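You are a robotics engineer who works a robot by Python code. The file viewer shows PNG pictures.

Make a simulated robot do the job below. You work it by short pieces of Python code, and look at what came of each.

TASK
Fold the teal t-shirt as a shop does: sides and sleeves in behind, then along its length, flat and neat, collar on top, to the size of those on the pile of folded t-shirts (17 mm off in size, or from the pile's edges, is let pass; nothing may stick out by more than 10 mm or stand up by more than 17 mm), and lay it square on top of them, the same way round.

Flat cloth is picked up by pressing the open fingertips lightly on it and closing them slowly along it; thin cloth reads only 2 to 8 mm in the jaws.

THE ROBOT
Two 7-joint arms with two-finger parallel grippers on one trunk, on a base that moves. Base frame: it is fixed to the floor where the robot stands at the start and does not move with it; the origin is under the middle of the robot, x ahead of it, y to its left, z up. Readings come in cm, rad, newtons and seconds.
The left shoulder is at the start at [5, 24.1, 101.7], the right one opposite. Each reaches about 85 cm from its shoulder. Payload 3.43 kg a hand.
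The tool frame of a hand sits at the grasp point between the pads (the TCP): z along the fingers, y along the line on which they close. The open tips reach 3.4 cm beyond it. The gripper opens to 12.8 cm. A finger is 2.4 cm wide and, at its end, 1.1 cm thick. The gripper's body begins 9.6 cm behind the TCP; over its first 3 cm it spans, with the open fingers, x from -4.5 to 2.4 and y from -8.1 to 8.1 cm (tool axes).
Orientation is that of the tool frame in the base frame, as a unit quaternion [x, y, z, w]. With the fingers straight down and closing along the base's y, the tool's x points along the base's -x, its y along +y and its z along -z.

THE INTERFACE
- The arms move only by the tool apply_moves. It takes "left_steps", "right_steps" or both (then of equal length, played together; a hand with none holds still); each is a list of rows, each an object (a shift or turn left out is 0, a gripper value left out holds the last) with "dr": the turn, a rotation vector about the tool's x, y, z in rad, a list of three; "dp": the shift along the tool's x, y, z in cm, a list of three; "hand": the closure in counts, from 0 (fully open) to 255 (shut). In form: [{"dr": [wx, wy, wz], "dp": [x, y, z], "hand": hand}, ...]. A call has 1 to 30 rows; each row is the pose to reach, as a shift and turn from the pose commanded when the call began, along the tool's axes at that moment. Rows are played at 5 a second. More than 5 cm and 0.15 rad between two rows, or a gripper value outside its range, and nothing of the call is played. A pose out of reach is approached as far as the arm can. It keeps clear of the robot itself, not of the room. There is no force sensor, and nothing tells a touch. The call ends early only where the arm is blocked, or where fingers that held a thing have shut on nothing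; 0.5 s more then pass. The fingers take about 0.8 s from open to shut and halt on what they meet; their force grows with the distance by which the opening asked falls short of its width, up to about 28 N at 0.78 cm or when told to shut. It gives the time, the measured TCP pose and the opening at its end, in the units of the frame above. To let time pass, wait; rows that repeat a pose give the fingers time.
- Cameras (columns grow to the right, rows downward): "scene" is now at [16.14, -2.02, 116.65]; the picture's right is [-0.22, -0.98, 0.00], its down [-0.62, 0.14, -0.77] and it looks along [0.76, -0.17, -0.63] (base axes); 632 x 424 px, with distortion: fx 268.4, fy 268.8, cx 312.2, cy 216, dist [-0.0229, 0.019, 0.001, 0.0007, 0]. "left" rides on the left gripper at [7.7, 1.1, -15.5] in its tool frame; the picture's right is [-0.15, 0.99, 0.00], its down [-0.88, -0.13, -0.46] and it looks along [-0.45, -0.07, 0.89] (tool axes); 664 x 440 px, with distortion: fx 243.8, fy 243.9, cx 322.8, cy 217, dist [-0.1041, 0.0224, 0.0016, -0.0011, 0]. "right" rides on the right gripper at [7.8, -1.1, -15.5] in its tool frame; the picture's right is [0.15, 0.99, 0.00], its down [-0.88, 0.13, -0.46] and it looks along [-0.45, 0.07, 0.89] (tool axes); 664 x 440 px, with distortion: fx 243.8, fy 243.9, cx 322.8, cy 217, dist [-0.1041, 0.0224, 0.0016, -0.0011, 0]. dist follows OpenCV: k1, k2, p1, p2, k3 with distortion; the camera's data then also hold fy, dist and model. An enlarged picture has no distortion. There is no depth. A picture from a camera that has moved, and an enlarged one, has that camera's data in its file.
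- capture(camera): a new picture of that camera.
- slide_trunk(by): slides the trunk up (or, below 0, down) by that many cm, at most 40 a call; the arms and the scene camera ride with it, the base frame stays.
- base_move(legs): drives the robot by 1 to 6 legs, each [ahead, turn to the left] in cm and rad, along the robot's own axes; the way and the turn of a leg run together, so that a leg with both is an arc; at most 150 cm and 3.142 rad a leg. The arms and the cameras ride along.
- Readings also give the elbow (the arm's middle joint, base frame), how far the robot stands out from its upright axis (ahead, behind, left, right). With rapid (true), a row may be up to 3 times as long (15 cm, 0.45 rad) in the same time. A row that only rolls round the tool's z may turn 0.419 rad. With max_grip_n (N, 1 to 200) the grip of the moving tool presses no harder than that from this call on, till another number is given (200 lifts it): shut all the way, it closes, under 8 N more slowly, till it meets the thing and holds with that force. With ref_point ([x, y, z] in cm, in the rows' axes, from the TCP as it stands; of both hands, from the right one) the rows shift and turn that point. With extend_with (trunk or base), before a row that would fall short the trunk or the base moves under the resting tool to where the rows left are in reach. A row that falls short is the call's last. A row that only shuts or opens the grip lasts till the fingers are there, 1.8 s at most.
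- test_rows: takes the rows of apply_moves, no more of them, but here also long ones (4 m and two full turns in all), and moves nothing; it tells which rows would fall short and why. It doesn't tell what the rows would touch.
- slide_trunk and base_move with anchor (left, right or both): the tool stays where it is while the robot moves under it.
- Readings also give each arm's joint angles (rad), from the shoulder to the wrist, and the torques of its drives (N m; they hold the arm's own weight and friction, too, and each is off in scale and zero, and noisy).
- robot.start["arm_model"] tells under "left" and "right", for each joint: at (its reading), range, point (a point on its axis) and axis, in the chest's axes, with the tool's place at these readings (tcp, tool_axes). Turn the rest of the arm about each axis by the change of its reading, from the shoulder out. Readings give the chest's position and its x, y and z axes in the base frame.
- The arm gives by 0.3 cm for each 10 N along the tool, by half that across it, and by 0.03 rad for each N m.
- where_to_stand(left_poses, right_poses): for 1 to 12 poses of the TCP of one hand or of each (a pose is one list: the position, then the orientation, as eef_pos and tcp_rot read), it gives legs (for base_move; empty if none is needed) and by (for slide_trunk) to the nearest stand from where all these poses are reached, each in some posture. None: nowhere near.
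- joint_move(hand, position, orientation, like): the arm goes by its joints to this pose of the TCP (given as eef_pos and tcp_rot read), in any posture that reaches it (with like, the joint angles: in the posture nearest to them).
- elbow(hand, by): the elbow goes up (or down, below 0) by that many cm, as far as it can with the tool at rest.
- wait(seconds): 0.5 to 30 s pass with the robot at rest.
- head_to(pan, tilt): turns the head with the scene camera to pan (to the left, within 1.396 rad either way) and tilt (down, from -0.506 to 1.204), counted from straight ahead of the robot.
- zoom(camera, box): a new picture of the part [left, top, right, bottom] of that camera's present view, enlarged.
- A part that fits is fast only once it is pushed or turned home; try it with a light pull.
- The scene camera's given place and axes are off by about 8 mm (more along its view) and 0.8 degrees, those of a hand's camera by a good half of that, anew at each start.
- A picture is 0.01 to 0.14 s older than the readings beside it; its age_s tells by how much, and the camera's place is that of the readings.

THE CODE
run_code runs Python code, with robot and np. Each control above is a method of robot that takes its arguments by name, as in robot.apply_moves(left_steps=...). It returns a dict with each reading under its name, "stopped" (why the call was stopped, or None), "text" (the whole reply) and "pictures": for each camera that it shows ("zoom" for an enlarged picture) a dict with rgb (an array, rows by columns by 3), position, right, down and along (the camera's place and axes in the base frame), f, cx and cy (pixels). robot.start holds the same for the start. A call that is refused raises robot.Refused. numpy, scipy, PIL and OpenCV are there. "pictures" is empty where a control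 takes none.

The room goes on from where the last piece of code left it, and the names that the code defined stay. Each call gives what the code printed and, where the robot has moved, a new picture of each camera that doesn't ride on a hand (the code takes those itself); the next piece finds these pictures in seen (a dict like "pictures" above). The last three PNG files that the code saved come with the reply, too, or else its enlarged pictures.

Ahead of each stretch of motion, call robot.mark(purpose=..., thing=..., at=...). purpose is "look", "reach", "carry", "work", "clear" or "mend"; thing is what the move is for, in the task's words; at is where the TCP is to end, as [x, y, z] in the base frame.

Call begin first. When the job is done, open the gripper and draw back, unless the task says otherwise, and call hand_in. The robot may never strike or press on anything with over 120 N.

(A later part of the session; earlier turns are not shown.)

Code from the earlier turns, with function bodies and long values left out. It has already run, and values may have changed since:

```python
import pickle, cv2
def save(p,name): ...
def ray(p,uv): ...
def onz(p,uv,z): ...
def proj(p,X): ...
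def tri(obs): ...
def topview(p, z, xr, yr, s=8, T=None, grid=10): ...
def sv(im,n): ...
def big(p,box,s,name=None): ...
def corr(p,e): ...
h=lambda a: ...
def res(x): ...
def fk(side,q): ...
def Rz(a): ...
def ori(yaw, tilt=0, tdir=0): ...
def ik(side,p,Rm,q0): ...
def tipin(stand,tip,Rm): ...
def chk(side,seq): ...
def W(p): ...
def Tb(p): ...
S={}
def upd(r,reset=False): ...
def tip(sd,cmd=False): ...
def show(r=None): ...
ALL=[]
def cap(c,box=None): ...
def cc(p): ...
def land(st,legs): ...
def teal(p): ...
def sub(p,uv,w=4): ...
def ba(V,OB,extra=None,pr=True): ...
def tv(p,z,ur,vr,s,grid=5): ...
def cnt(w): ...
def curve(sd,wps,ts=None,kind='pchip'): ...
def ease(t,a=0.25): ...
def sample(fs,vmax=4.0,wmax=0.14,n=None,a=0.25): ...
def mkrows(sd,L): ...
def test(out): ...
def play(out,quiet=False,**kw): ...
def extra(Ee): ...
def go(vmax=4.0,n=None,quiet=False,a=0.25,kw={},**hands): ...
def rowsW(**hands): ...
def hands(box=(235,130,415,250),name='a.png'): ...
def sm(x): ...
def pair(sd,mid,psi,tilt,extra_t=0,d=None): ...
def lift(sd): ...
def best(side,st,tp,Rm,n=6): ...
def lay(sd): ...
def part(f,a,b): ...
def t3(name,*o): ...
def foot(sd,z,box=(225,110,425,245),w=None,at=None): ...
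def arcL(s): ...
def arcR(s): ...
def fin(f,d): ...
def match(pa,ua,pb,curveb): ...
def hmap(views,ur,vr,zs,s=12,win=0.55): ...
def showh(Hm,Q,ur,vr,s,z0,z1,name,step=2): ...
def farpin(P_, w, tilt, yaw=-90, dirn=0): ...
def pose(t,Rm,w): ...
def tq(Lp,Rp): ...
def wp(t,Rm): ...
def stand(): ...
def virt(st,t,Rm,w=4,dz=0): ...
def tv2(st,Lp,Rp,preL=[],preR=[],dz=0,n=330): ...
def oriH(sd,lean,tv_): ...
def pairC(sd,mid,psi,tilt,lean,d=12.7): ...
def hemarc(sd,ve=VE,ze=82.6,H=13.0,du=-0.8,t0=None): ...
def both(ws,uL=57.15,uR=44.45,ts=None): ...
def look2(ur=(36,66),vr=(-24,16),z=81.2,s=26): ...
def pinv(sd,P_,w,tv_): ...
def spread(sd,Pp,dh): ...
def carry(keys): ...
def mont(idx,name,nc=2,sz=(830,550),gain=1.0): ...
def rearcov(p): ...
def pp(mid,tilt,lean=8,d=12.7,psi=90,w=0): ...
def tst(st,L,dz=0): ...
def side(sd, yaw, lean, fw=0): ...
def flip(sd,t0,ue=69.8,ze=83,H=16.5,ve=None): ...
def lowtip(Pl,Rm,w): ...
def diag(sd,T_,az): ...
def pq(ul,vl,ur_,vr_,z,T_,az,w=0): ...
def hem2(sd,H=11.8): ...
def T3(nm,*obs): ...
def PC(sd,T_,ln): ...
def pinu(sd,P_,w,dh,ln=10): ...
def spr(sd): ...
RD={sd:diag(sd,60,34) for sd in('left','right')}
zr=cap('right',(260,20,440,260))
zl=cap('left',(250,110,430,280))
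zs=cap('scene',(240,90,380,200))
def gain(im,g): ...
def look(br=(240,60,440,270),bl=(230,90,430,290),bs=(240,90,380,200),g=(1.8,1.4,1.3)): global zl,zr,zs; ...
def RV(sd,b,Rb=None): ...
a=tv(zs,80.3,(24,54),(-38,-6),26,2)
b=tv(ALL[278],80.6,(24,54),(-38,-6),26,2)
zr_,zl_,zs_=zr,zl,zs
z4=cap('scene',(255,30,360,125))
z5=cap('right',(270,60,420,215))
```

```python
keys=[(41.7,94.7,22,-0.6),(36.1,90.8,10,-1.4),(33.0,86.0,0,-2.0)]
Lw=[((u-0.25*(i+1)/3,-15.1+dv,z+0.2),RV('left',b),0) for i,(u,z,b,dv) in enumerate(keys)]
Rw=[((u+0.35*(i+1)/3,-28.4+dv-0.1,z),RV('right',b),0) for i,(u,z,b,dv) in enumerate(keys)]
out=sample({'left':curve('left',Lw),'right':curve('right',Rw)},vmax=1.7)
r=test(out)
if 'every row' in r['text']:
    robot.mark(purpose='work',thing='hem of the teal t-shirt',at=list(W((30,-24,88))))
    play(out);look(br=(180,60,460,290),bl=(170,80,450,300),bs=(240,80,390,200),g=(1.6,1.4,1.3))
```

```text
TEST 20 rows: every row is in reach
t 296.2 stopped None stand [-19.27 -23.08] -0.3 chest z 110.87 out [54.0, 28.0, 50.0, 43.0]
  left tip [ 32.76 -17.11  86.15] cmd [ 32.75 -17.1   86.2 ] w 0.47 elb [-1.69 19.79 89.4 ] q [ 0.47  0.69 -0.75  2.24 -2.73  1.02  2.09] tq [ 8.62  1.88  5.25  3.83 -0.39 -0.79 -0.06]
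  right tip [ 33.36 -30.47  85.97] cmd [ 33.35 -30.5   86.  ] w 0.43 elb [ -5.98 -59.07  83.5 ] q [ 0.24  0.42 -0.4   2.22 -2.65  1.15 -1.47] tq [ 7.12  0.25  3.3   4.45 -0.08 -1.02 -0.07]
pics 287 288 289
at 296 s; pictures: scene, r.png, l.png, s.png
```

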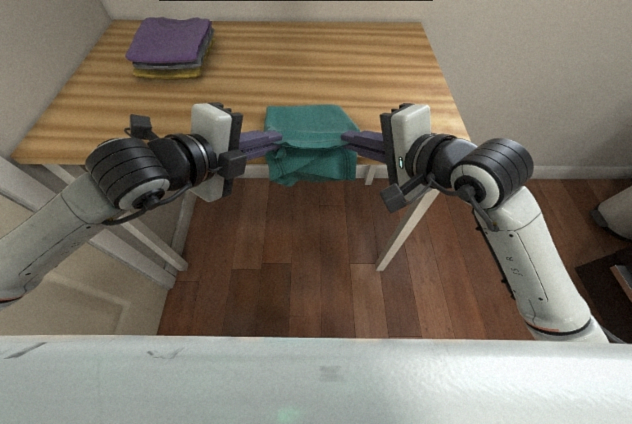

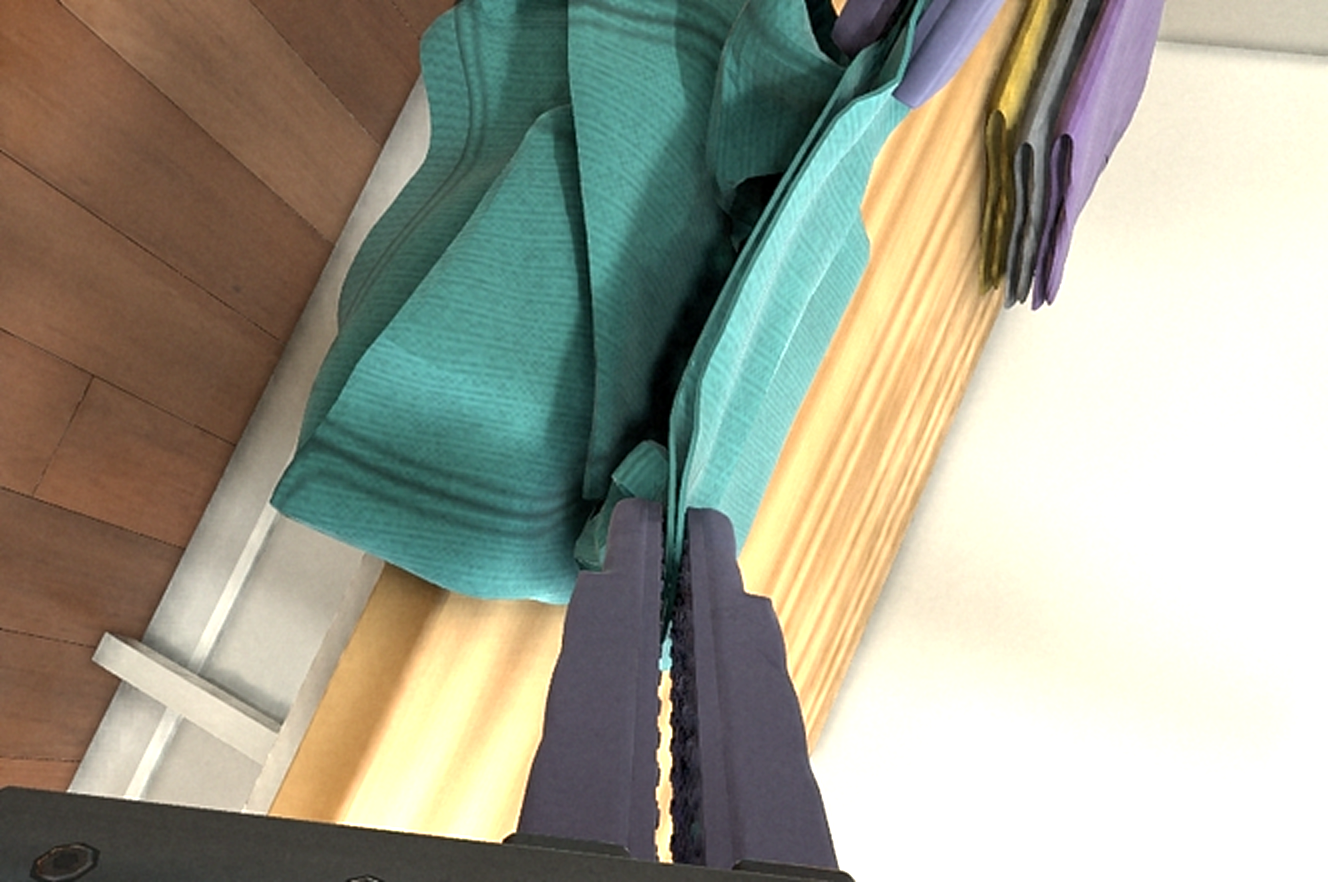

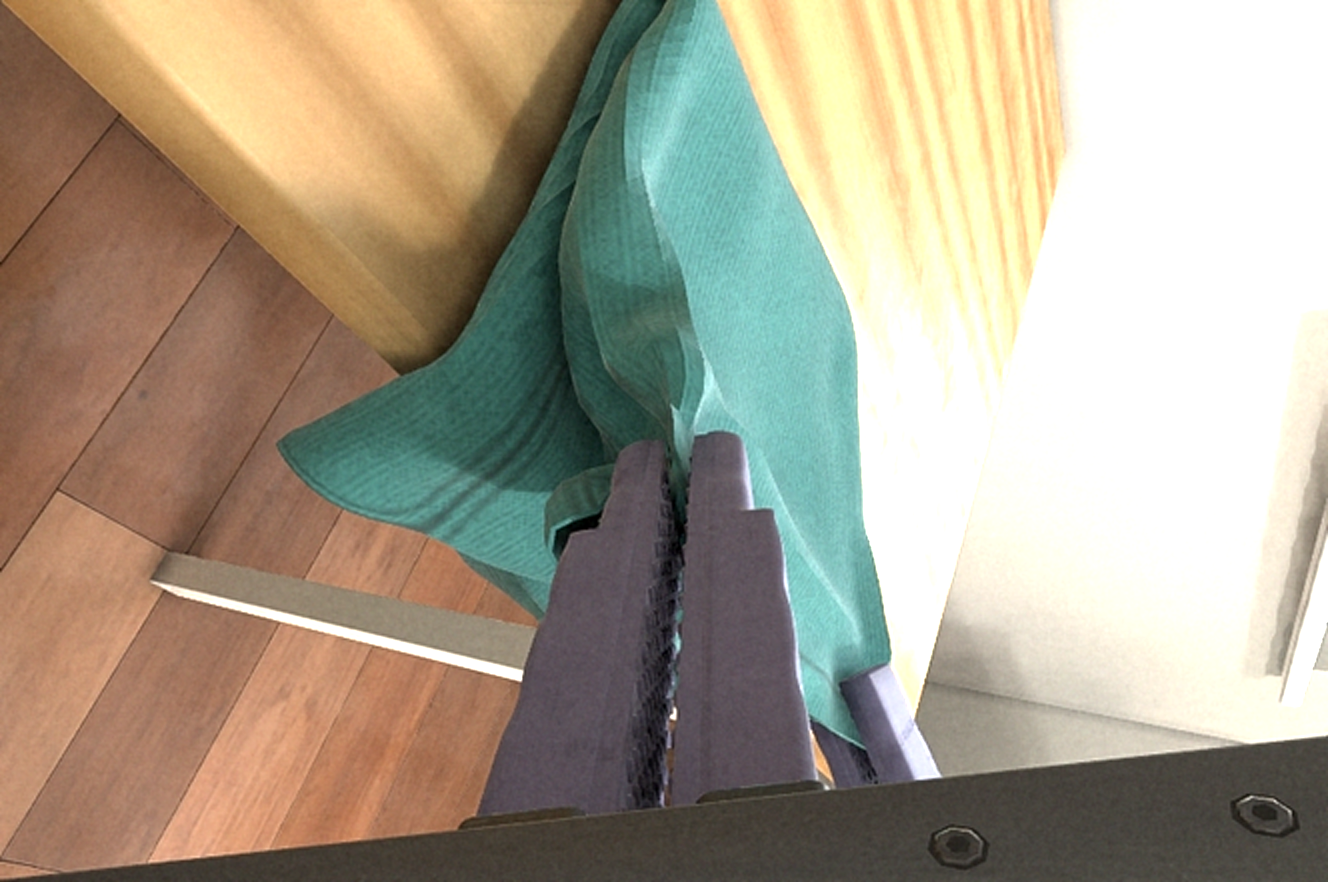

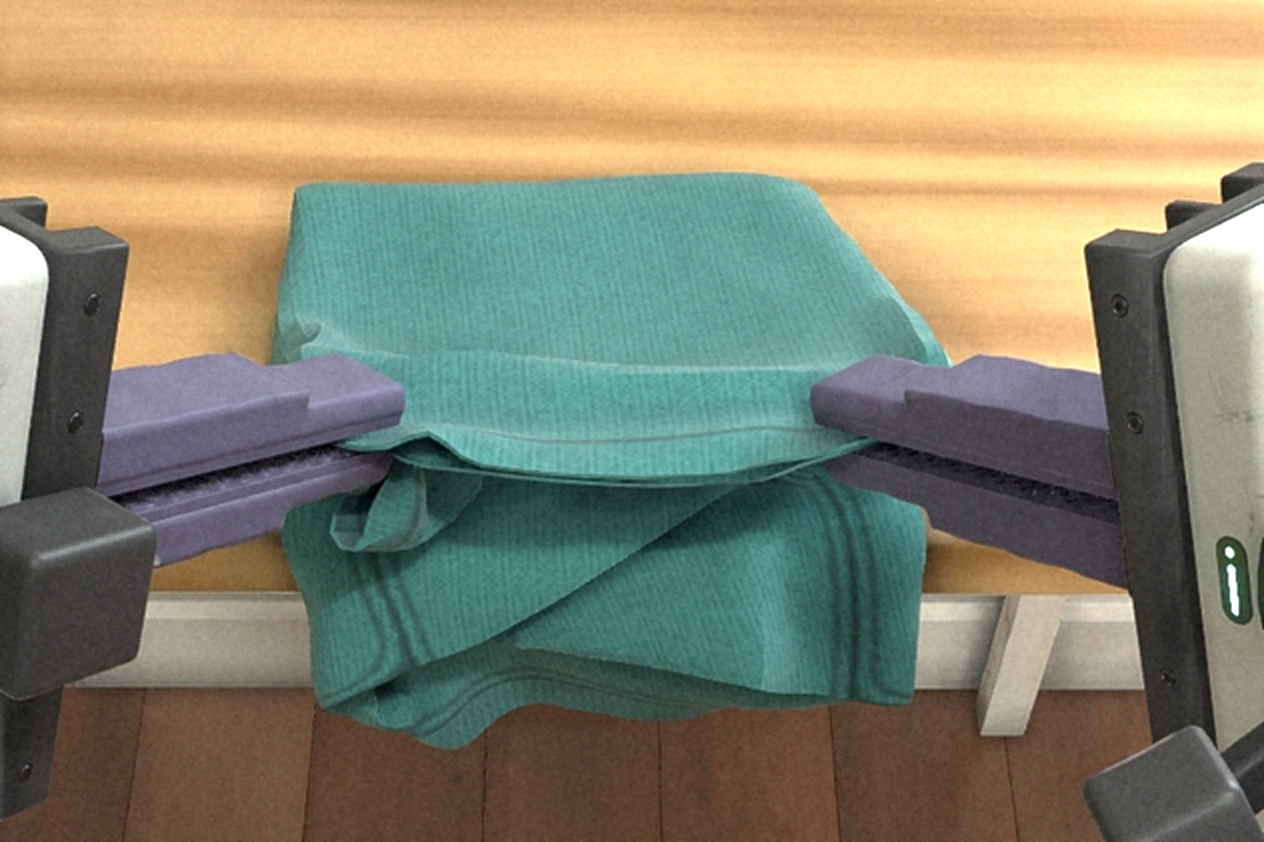

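```python
look(br=(300,10,420,150),bl=(250,130,370,250),bs=(255,125,330,165),g=(2.2,2.0,2.0))
```

```text
pics 290 291 292
at 300 s; pictures: r.png, l.png, s.png
```

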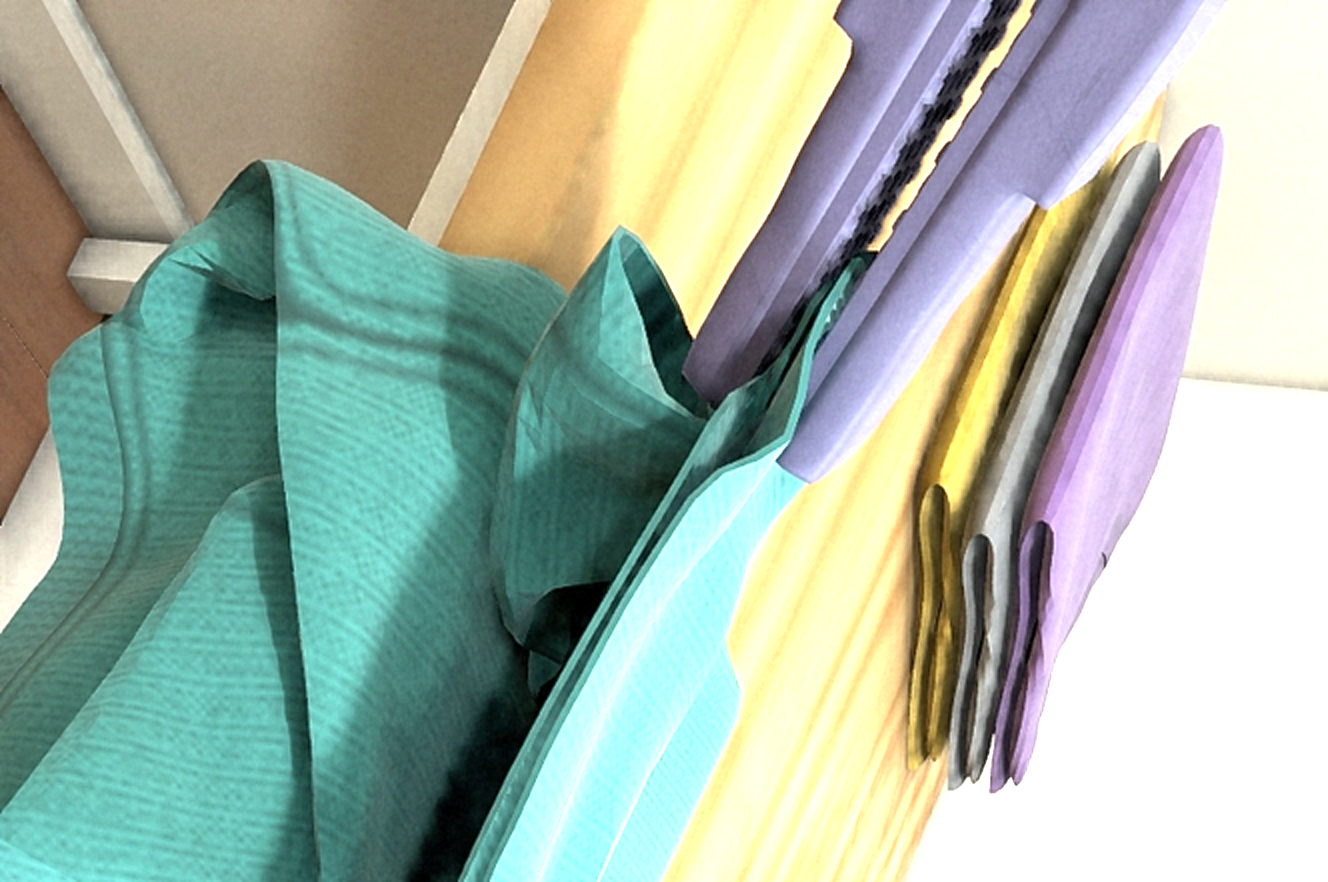

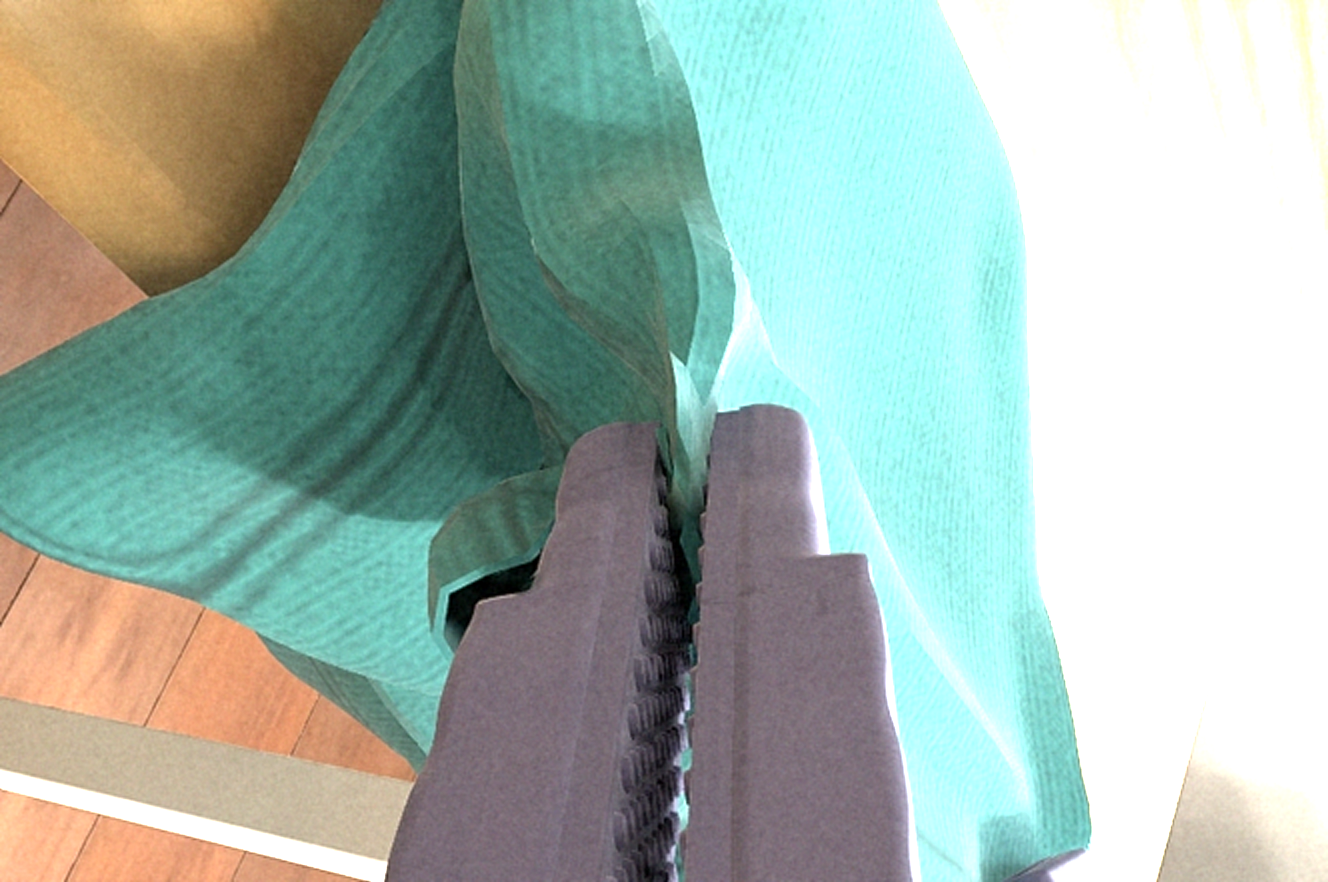

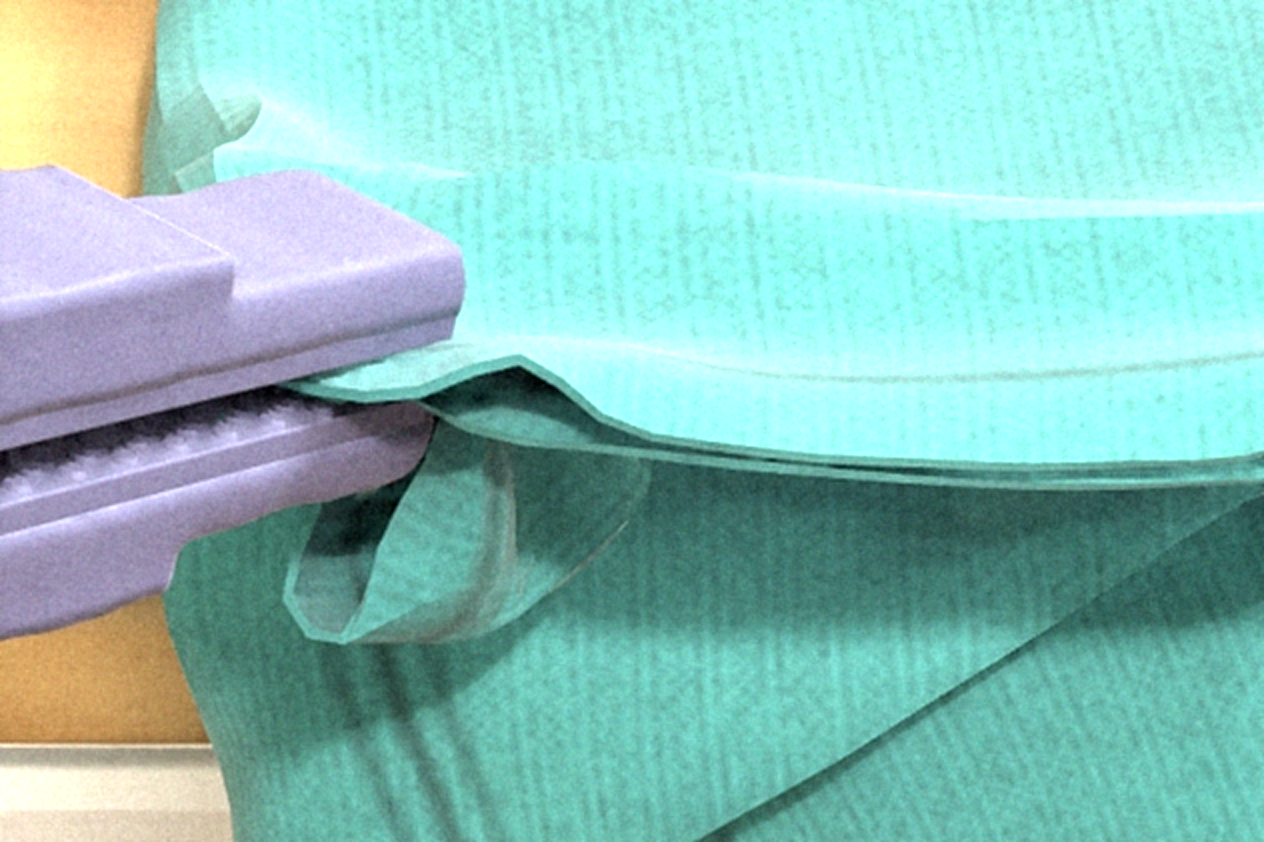

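```python
T3('earL tip',(zr,h((622,229))),(zs,h((305,632))),(zl,h((440,635))))
T3('earL tip',(zr,h((622,229))),(zs,h((305,632))))
T3('earL low',(zr,h((520,385))),(zs,h((470,635))))
T3('shL',(zr,h((263,160))),(ALL[289],h((320,708))),(ALL[288],h((278,445))))
T3('shR',(ALL[287],h((272,500))),(ALL[289],h((908,700))))
z6=cap('right',(295,185,355,255));sv(gain(cv2.resize(z6['rgb'],None,fx=2,fy=2,interpolation=cv2.INTER_CUBIC),2.6),'r.png')
sv(gain(tv(ALL[289],81.5,(24,54),(-38,-6),26,2),1.3),'s.png')
```

```text
earL tip [ 30.57 -16.56  83.69] [0.22, 0.23, 0.04]
earL tip [ 30.7  -16.47  83.57] [0.22, 0.22]
earL low [ 31.94 -18.18  82.21] [0.23, 0.23]
shL [ 31.47 -14.68  75.35] [0.28, 0.25, 0.07]
shR [ 31.04 -33.22  76.32] [0.12, 0.12]
at 300 s; pictures: r.png, s.png
```

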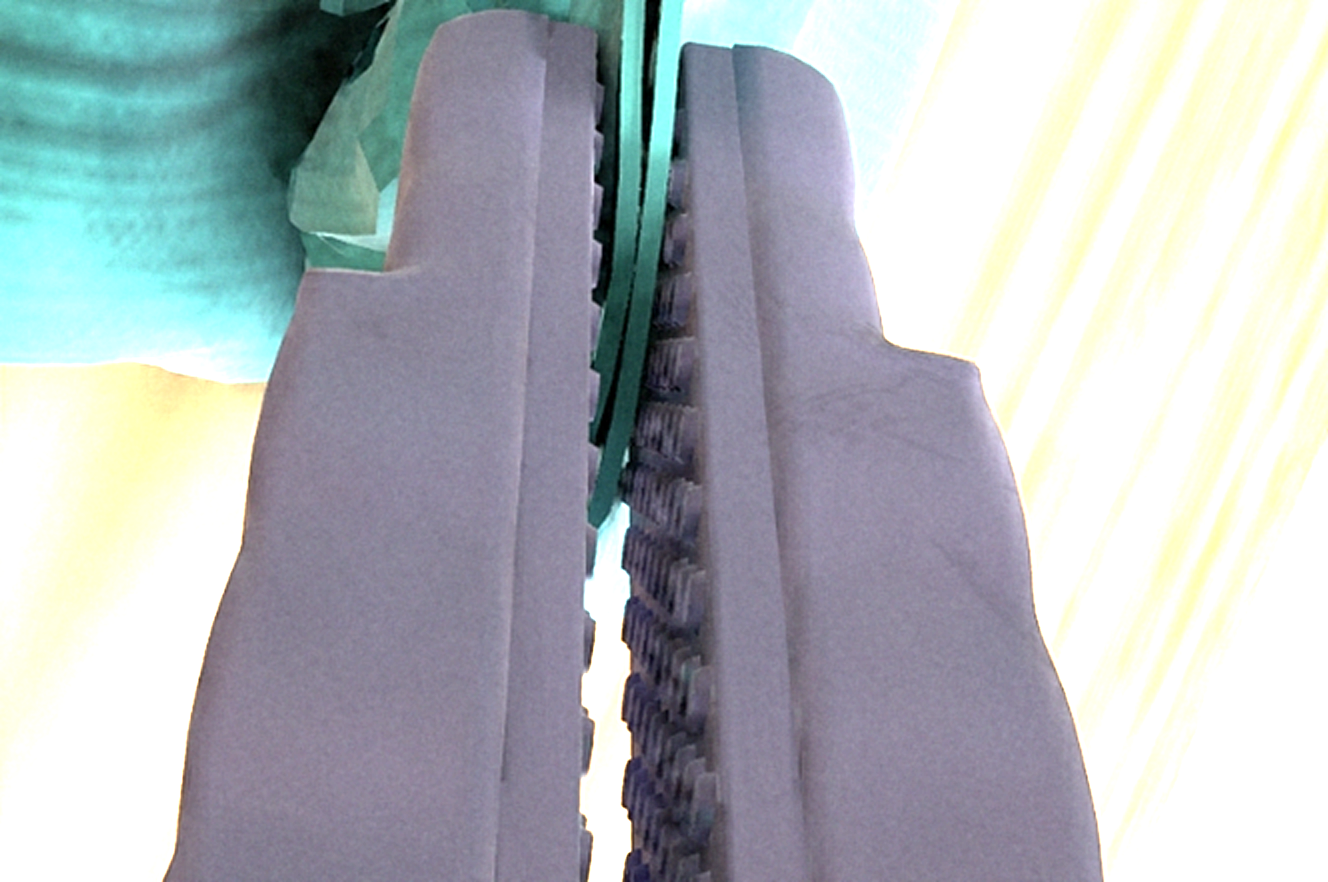

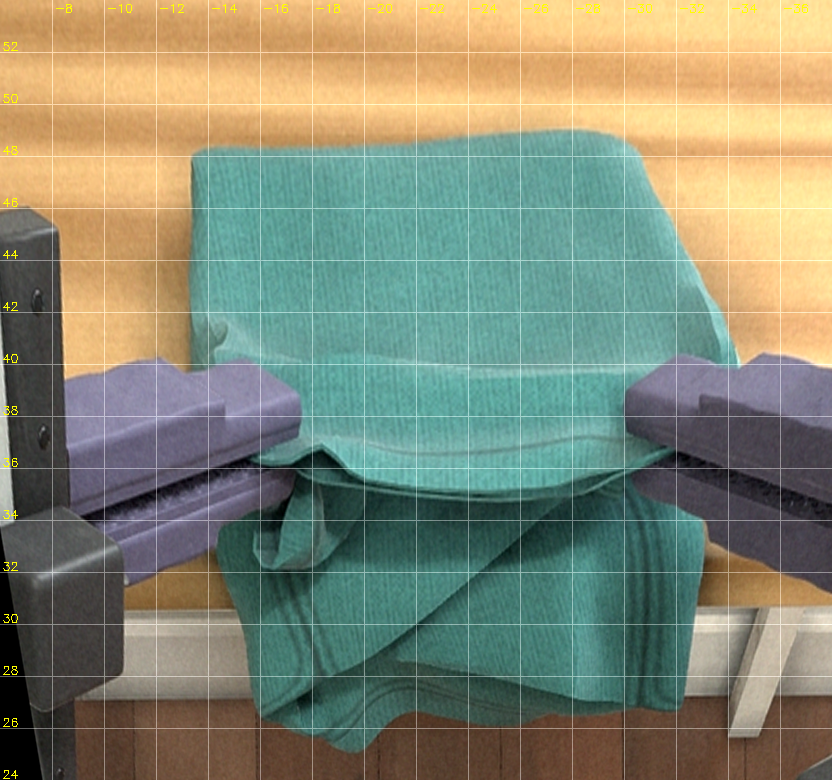

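```python
RL,RR=RD['left'],RD['right']
Lw=[((32.6,-19.2,86.2),RL,0),((32.1,-19.3,83.9),RL,0),((32.1,-17.6,82.7),RL,0),((32.1,-16.4,82.0),RL,0),((32.0,-16.4,81.7),RL,0),((32.0,-16.7,81.6),RL,0)]
Rw=[((33.3,-30.5,86.0),RR,0),((33.2,-30.2,85.6),RR,0),((32.9,-28.8,84.6),RR,0),((32.7,-28.2,82.9),RR,0),((32.7,-29.3,82.0),RR,0),((32.6,-30.3,81.6),RR,0)]
out=sample({'left':curve('left',Lw),'right':curve('right',Rw)},vmax=1.0,a=0.12)
r=test(out)
if 'every row' in r['text']:
    robot.mark(purpose='work',thing='hem of the teal t-shirt',at=list(W((29.8,-23.5,83.3))))
    play(out);look(br=(200,20,460,290),bl=(190,60,450,300),bs=(240,90,390,200),g=(1.7,1.5,1.3))
```

```text
TEST 21 rows: every row is in reach
t 304.0 stopped None stand [-19.27 -23.08] -0.3 chest z 110.85 out [53.0, 28.0, 50.0, 43.0]
  left tip [ 32.   -16.71  81.61] cmd [ 32.  -16.7  81.6] w 0.47 elb [-4.32 20.24 88.4 ] q [ 0.35  0.71 -0.77  2.19 -2.82  0.89  2.09] tq [ 7.91  2.78  4.78  4.19 -0.49 -0.71 -0.02]
  right tip [ 32.65 -30.24  81.58] cmd [ 32.6 -30.3  81.6] w 0.43 elb [ -8.98 -59.23  82.8 ] q [ 0.13  0.43 -0.43  2.17 -2.7   1.01 -1.5 ] tq [ 6.5   0.23  3.03  4.82 -0.21 -0.8  -0.03]
pics 294 295 296
at 304 s; pictures: scene, r.png, l.png, s.png
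```

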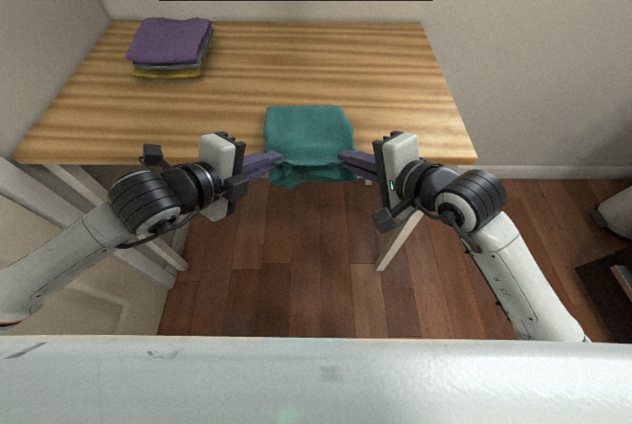

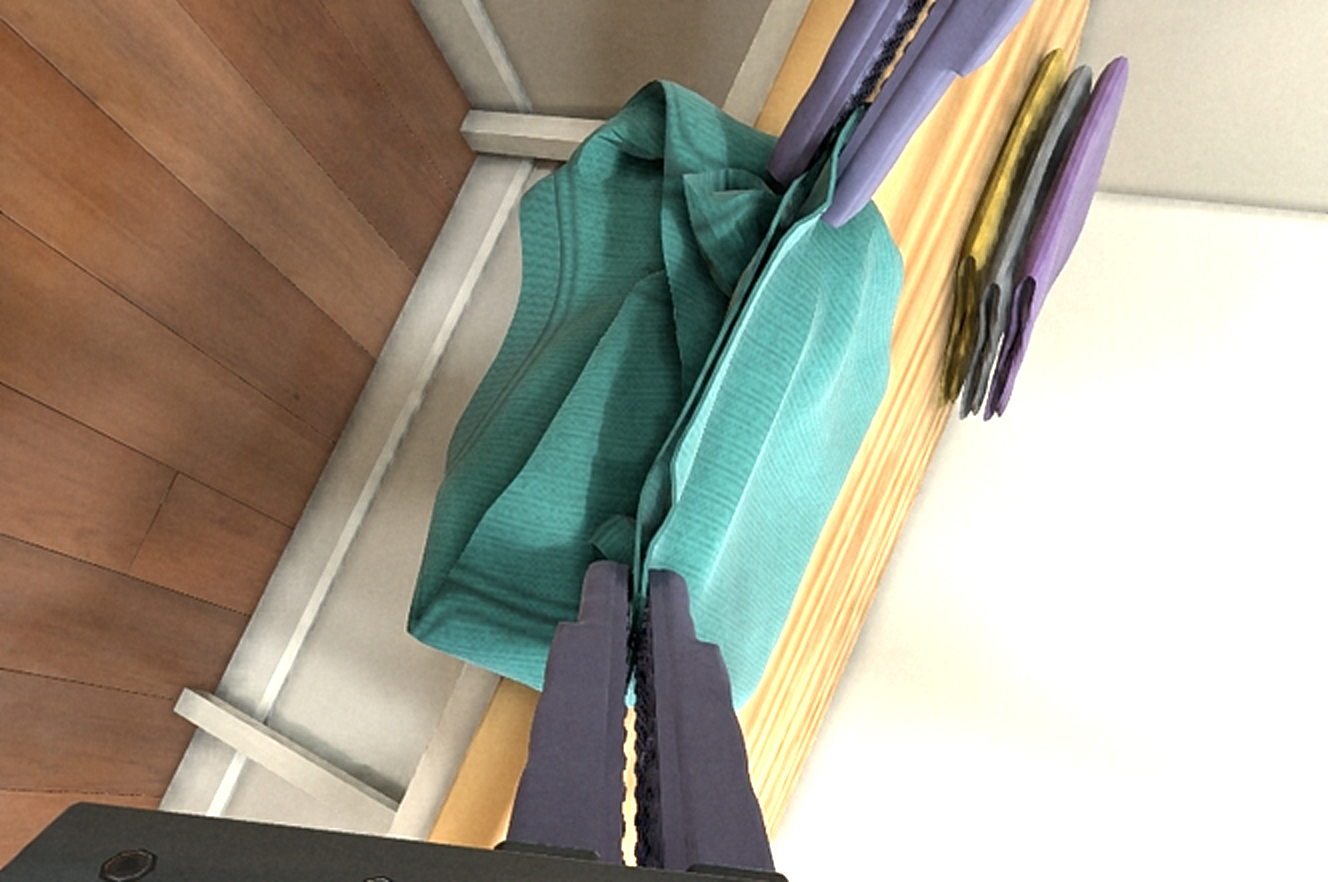

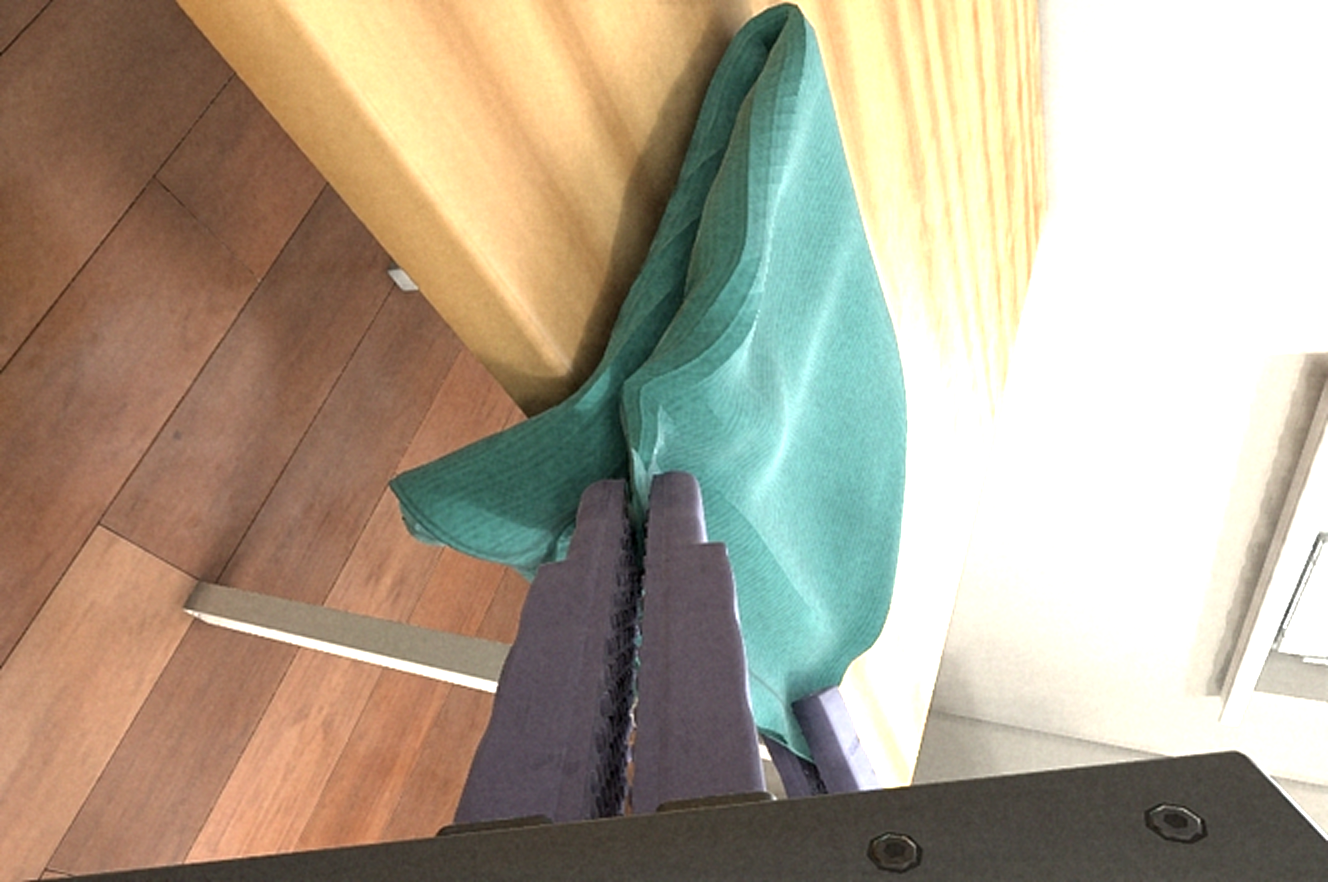

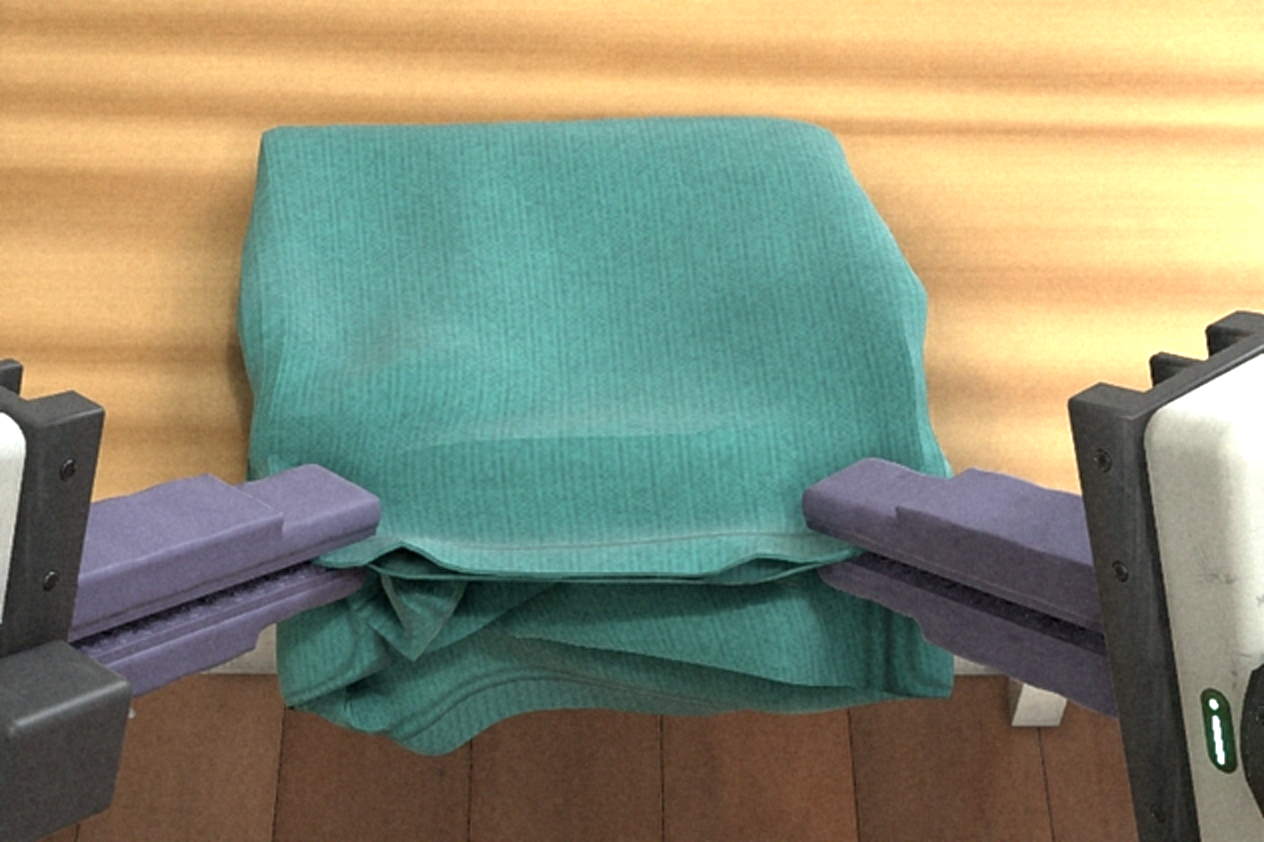

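```python
sv(gain(np.hstack([tv(zs,81.0,(24,54),(-38,-6),26,2),tv(zs,82.2,(24,54),(-38,-6),26,2)]),1.3),'s.png')
zl7=cap('left',(280,50,420,210));sv(gain(cv2.resize(zl7['rgb'],None,fx=2,fy=2,interpolation=cv2.INTER_CUBIC),1.5),'l.png')
Hm,Q=hmap([zs,zl7],(32,51),(-36,-10),np.arange(79.8,85,0.1))
showh(Hm,Q,(32,51),(-36,-10),12,79.8,84.8,'r.png')
```

```text
at 304 s; pictures: s.png, l.png, r.png
```

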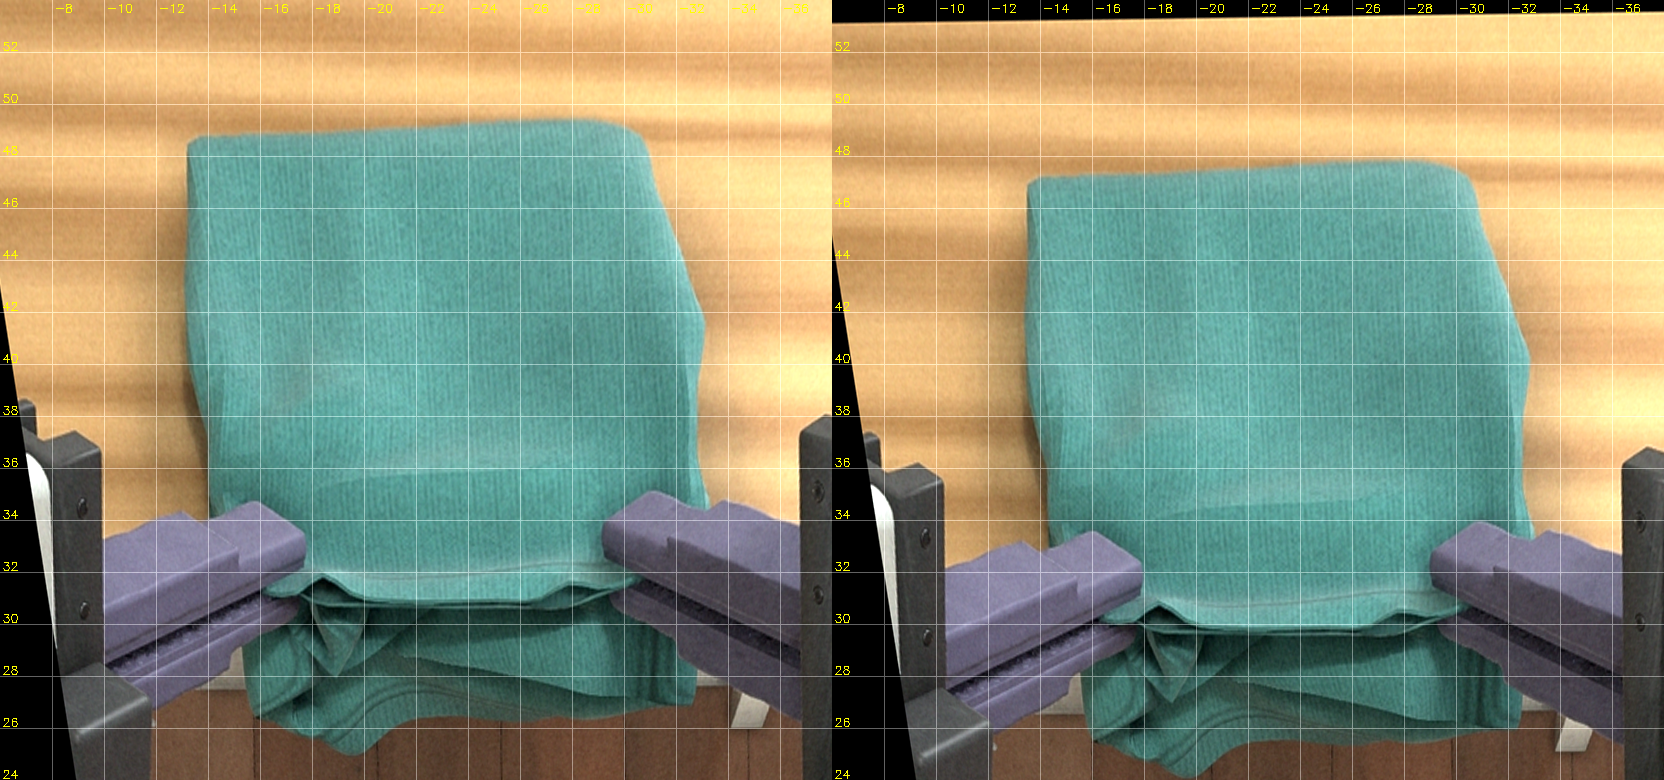

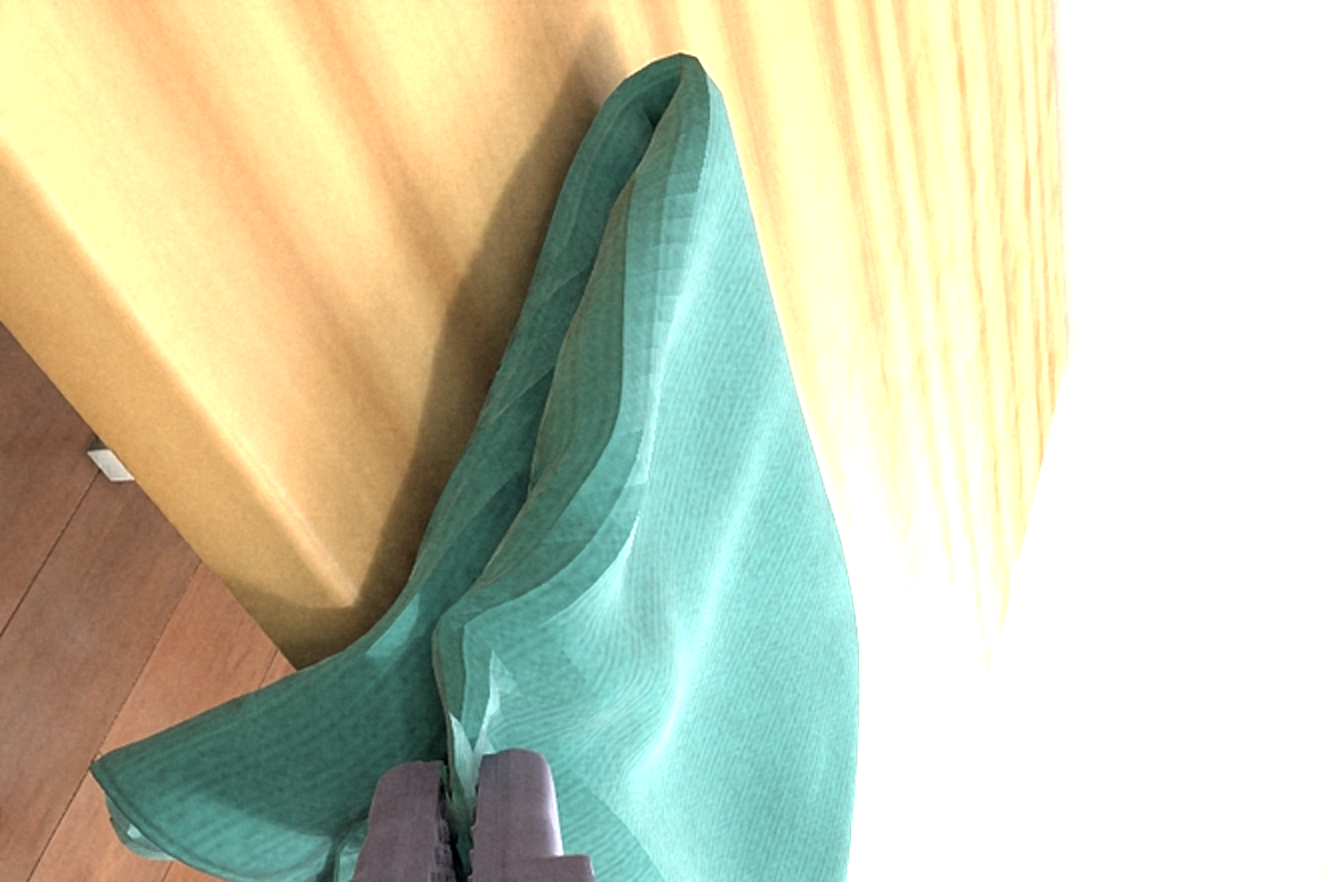

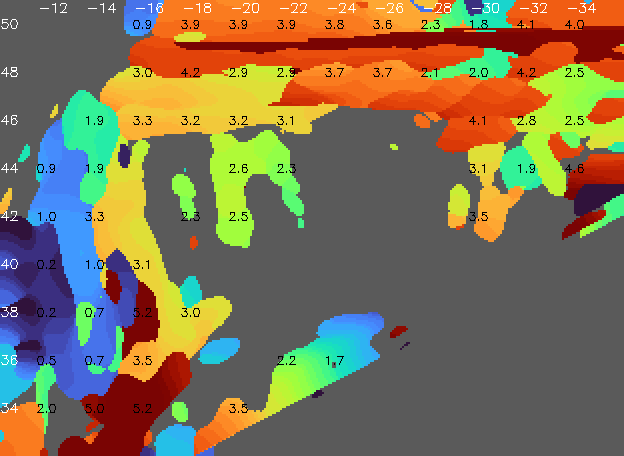

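```python
print(robot.start['text'][:1500])
print({k:v for k,v in S['r'].items() if k not in('text','pictures')})
am=robot.start['arm_model'];print(am['left'] if isinstance(am['left'],dict) else am['left'])
```

```text
t: 0.0
left_eef_pos: [28.41, 11.19, 109.04]
left_tcp_rot: [-0.002, 1.0, 0.0, -0.001]
left_width: 12.8
left_joint angles: [2.669, 0.546, -1.787, 1.806, -0.583, 1.738, -1.897]
left_joint torques: [6.73, -0.43, 3.7, -4.32, 0.0, 0.0, -0.02]
left_elbow: [17.9, 38.6, 126.0]
right_eef_pos: [34.02, -15.17, 103.42]
right_tcp_rot: [0.0, 1.0, 0.001, 0.001]
right_width: 12.8
right_joint angles: [2.491, 0.665, -1.82, 1.868, -0.796, 1.698, -1.981]
right_joint torques: [8.47, -3.09, 4.44, -4.06, 0.0, 0.13, -0.02]
right_elbow: [20.9, -41.7, 121.8]
trunk travel left (down, up): [-18.8, 21.3]
robot x, y, heading: [-0.21, 0.07, -0.001]
stands out: [38.0, 28.0, 45.0, 48.0]
chest position: [0.0, 0.0, 101.72]
chest axes: [[1.0, 0.0, 0.0], [0.0, 1.0, 0.0], [0.0, 0.0, 1.0]]
head pan, tilt: [-0.218, 0.686]
{'stopped': None, 't': 304.0, 'left_eef_pos': [33.08, -2.49, 83.32], 'left_tcp_rot': [0.669, 0.551, 0.318, 0.385], 'left_width': 0.47, 'left_joint angles': [0.353, 0.71, -0.771, 2.194, -2.822, 0.892, 2.093], 'left_joint torques': [7.91, 2.78, 4.78, 4.19, -0.49, -0.71, -0.02], 'left_elbow': [-11.8, 17.0, 88.4], 'right_eef_pos': [40.19, -17.74, 83.29], 'right_tcp_rot': [0.248, 0.831, 0.478, 0.143], 'right_width': 0.43, 'right_joint angles': [0.131, 0.428, -0.428, 2.168, -2.704, 1.012, -1.503], 'right_joint torques': [6.5, 0.23, 3.03, 4.82, -0.21, -0.8, -0.03], 'right_elbow': [14.6, -58.1, 82.8], "left joints allow a turn about the tool's z of": [5.236, -1.745], "right joints allow a turn about the tool's z of": [1.222, -2.269], 'trunk travel left (down, up)': [-28.0, 12.1], 'robot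 x, y, heading': [-8.86, -28.73, 0.392], 'stands out': [53.0, 28.0, 50.0, 43.0], 'chest position': [-8.95, -28.67, 110.85], 'chest axes': [[0.9242, 0.3819, 0.0], [-0.3819, 0.9242, 0.0], [0.0, 0.0, 1.0]], 'head pan, tilt': [0.002, 1.049]}
{'at': [2.66861, 0.54629, -1.78722, 1.80642, -0.58277, 1.73887, -1.89735], 'range': [[-1.15192, 2.96706], [-0.40143, 2.56563], [-2.56563, 2.56563], [0.03491, 2.51327], [-2.86234, 2.86234], [-2.00713, 2.00713], [-3.00197, 3.00197]], 'point': [[5.0, 17.68, 0.0], [5.0, 24.12, 0.0], [8.62, 28.95, 7.07], [17.91, 38.55, 24.29], [21.93, 30.22, 27.53], [28.46, 11.19, 30.93], [28.45, 11.19, 25.43]], 'axis': [[0.0, -1.0, 0.0], [-0.8902, 0.0, 0.4555], [-0.3892, -0.5195, -0.7607], [0.8186, 0.1835, -0.5442], [-0.3197, 0.9328, -0.1665], [0.9461, 0.3239, -0.0019], [0.002, -0.0001, 1.0]], 'slides': [False, False, False, False, False, False, False], 'tcp': [28.41, 11.19, 7.33], 'tool_axes': [[-1.0, -0.0034, 0.002], [-0.0034, 1.0, 0.0002], [-0.002, 0.0001, -1.0]]}
at 304 s; pictures: none, as the robot has not moved
```

```python
sc=[i for i,p in enumerate(ALL) if p['cam']=='scene']
L=[]
for i,p in enumerate(ALL):
    if p['cam']=='scene' or p['f']>260:continue
    j=min(sc,key=lambda k:abs(k-i));o=ALL[j]['position']
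    al=ALL[j]['along'].copy();al[2]=0;al/=np.linalg.norm(al)
    for z in(75,40):
        C=np.r_[o[:2]-3*al[:2],z];d=C-p['position']
        c=np.array([d@p['right'],d@p['down'],d@p['along']])
        if c[2]>0 and abs(c[0]/c[2])<1.5 and abs(c[1]/c[2])<1.0:L.append((i,p['cam'],z,(c[:2]/c[2]).round(2).tolist()))
print(L)
pl=cap('left');pr=cap('right');mont([len(ALL)-2,len(ALL)-1],'s.png',gain=1.3)
```

```text
[(1, 'left', 75, [-0.29, -0.63]), (1, 'left', 40, [-0.18, -0.58]), (2, 'right', 75, [0.5, -0.85]), (2, 'right', 40, [0.29, -0.71]), (9, 'right', 75, [-0.36, 0.24]), (9, 'right', 40, [-0.19, -0.11]), (20, 'left', 40, [1.14, -0.99]), (21, 'right', 40, [-1.11, -0.89]), (23, 'right', 40, [-1.15, -0.79]), (26, 'left', 40, [0.32, -0.87]), (27, 'right', 40, [-0.33, -0.81]), (29, 'left', 40, [0.79, -0.82]), (30, 'right', 40, [-0.68, -0.88]), (39, 'left', 40, [0.79, -0.82]), (40, 'right', 40, [-0.68, -0.88]), (47, 'right', 40, [-0.78, -0.9]), (49, 'left', 75, [1.3, -0.78]), (49, 'left', 40, [0.66, -0.65]), (50, 'right', 40, [-0.92, -0.93]), (52, 'left', 40, [0.8, -0.21]), (58, 'left', 40, [0.38, -0.86]), (59, 'right', 40, [-0.42, -0.89]), (70, 'left', 40, [0.61, -0.78]), (71, 'right', 40, [-0.51, -0.74]), (74, 'left', 40, [0.69, -0.88]), (75, 'right', 40, [-0.53, -0.74]), (79, 'left', 75, [0.82, 0.21]), (79, 'left', 40, [0.4, -0.14]), (80, 'right', 40, [-0.53, -0.74]), (84, 'left', 40, [0.28, -0.92]), (85, 'right', 40, [-0.53, -0.74]), (89, 'right', 75, [-1.37, -0.88]), (89, 'right', 40, [-0.51, -0.65]), (109, 'left', 75, [0.55, 0.37]), (109, 'left', 40, [0.28, -0.03]), (110, 'right', 75, [0.45, 0.43]), (110, 'right', 40, [0.19, 0.05]), (127, 'left', 75, [-0.12, 0.28]), (127, 'left', 40, [-0.2, 0.02]), (128, 'right', 75, [-0.35, 0.28]), (128, 'right', 40, [-0.35, 0.04]), (148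, 'left', 40, [-1.46, 0.27]), (154, 'left', 75, [0.05, -0.37]), (154, 'left', 40, [0.18, -0.52]), (155, 'right', 75, [-0.07, -0.36]), (155, 'right', 40, [0.1, -0.33]), (160, 'left', 75, [-0.06, -0.24]), (160, 'left', 40, [0.1, -0.43]), (161, 'right', 75, [-0.07, -0.36]), (161, 'right', 40, [0.1, -0.33]), (162, 'left', 75, [-0.55, -0.08]), (162, 'left', 40, [-0.14, -0.35]), (163, 'right', 75, [-0.66, -0.46]), (163, 'right', 40, [-0.14, -0.37]), (178, 'right', 75, [-0.32, 0.7]), (178, 'right', 40, [0.03, 0.36]), (183, 'right', 75, [-0.08, 0.3]), (183, 'right', 40, [0.26, 0.05]), (187, 'right', 75, [-0.03, 0.47]), (187, 'right', 40, [0.31, 0.13]), (190, 'right', 75, [-0.06, 0.31]), (190, 'right', 40, [0.31, 0.06]), (198, 'left', 75, [-1.34, 0.14]), (198, 'left', 40, [-0.85, -0.26]), (199, 'right', 75, [-0.72, 0.05]), (199, 'right', 40, [-0.3, 0.03]), (228, 'left', 40, [-1.11, 0.77]), (254, 'left', 40, [-1.32, 0.92]), (259, 'left', 40, [-1.32, 0.92])]
at 304 s; pictures: s.png
```

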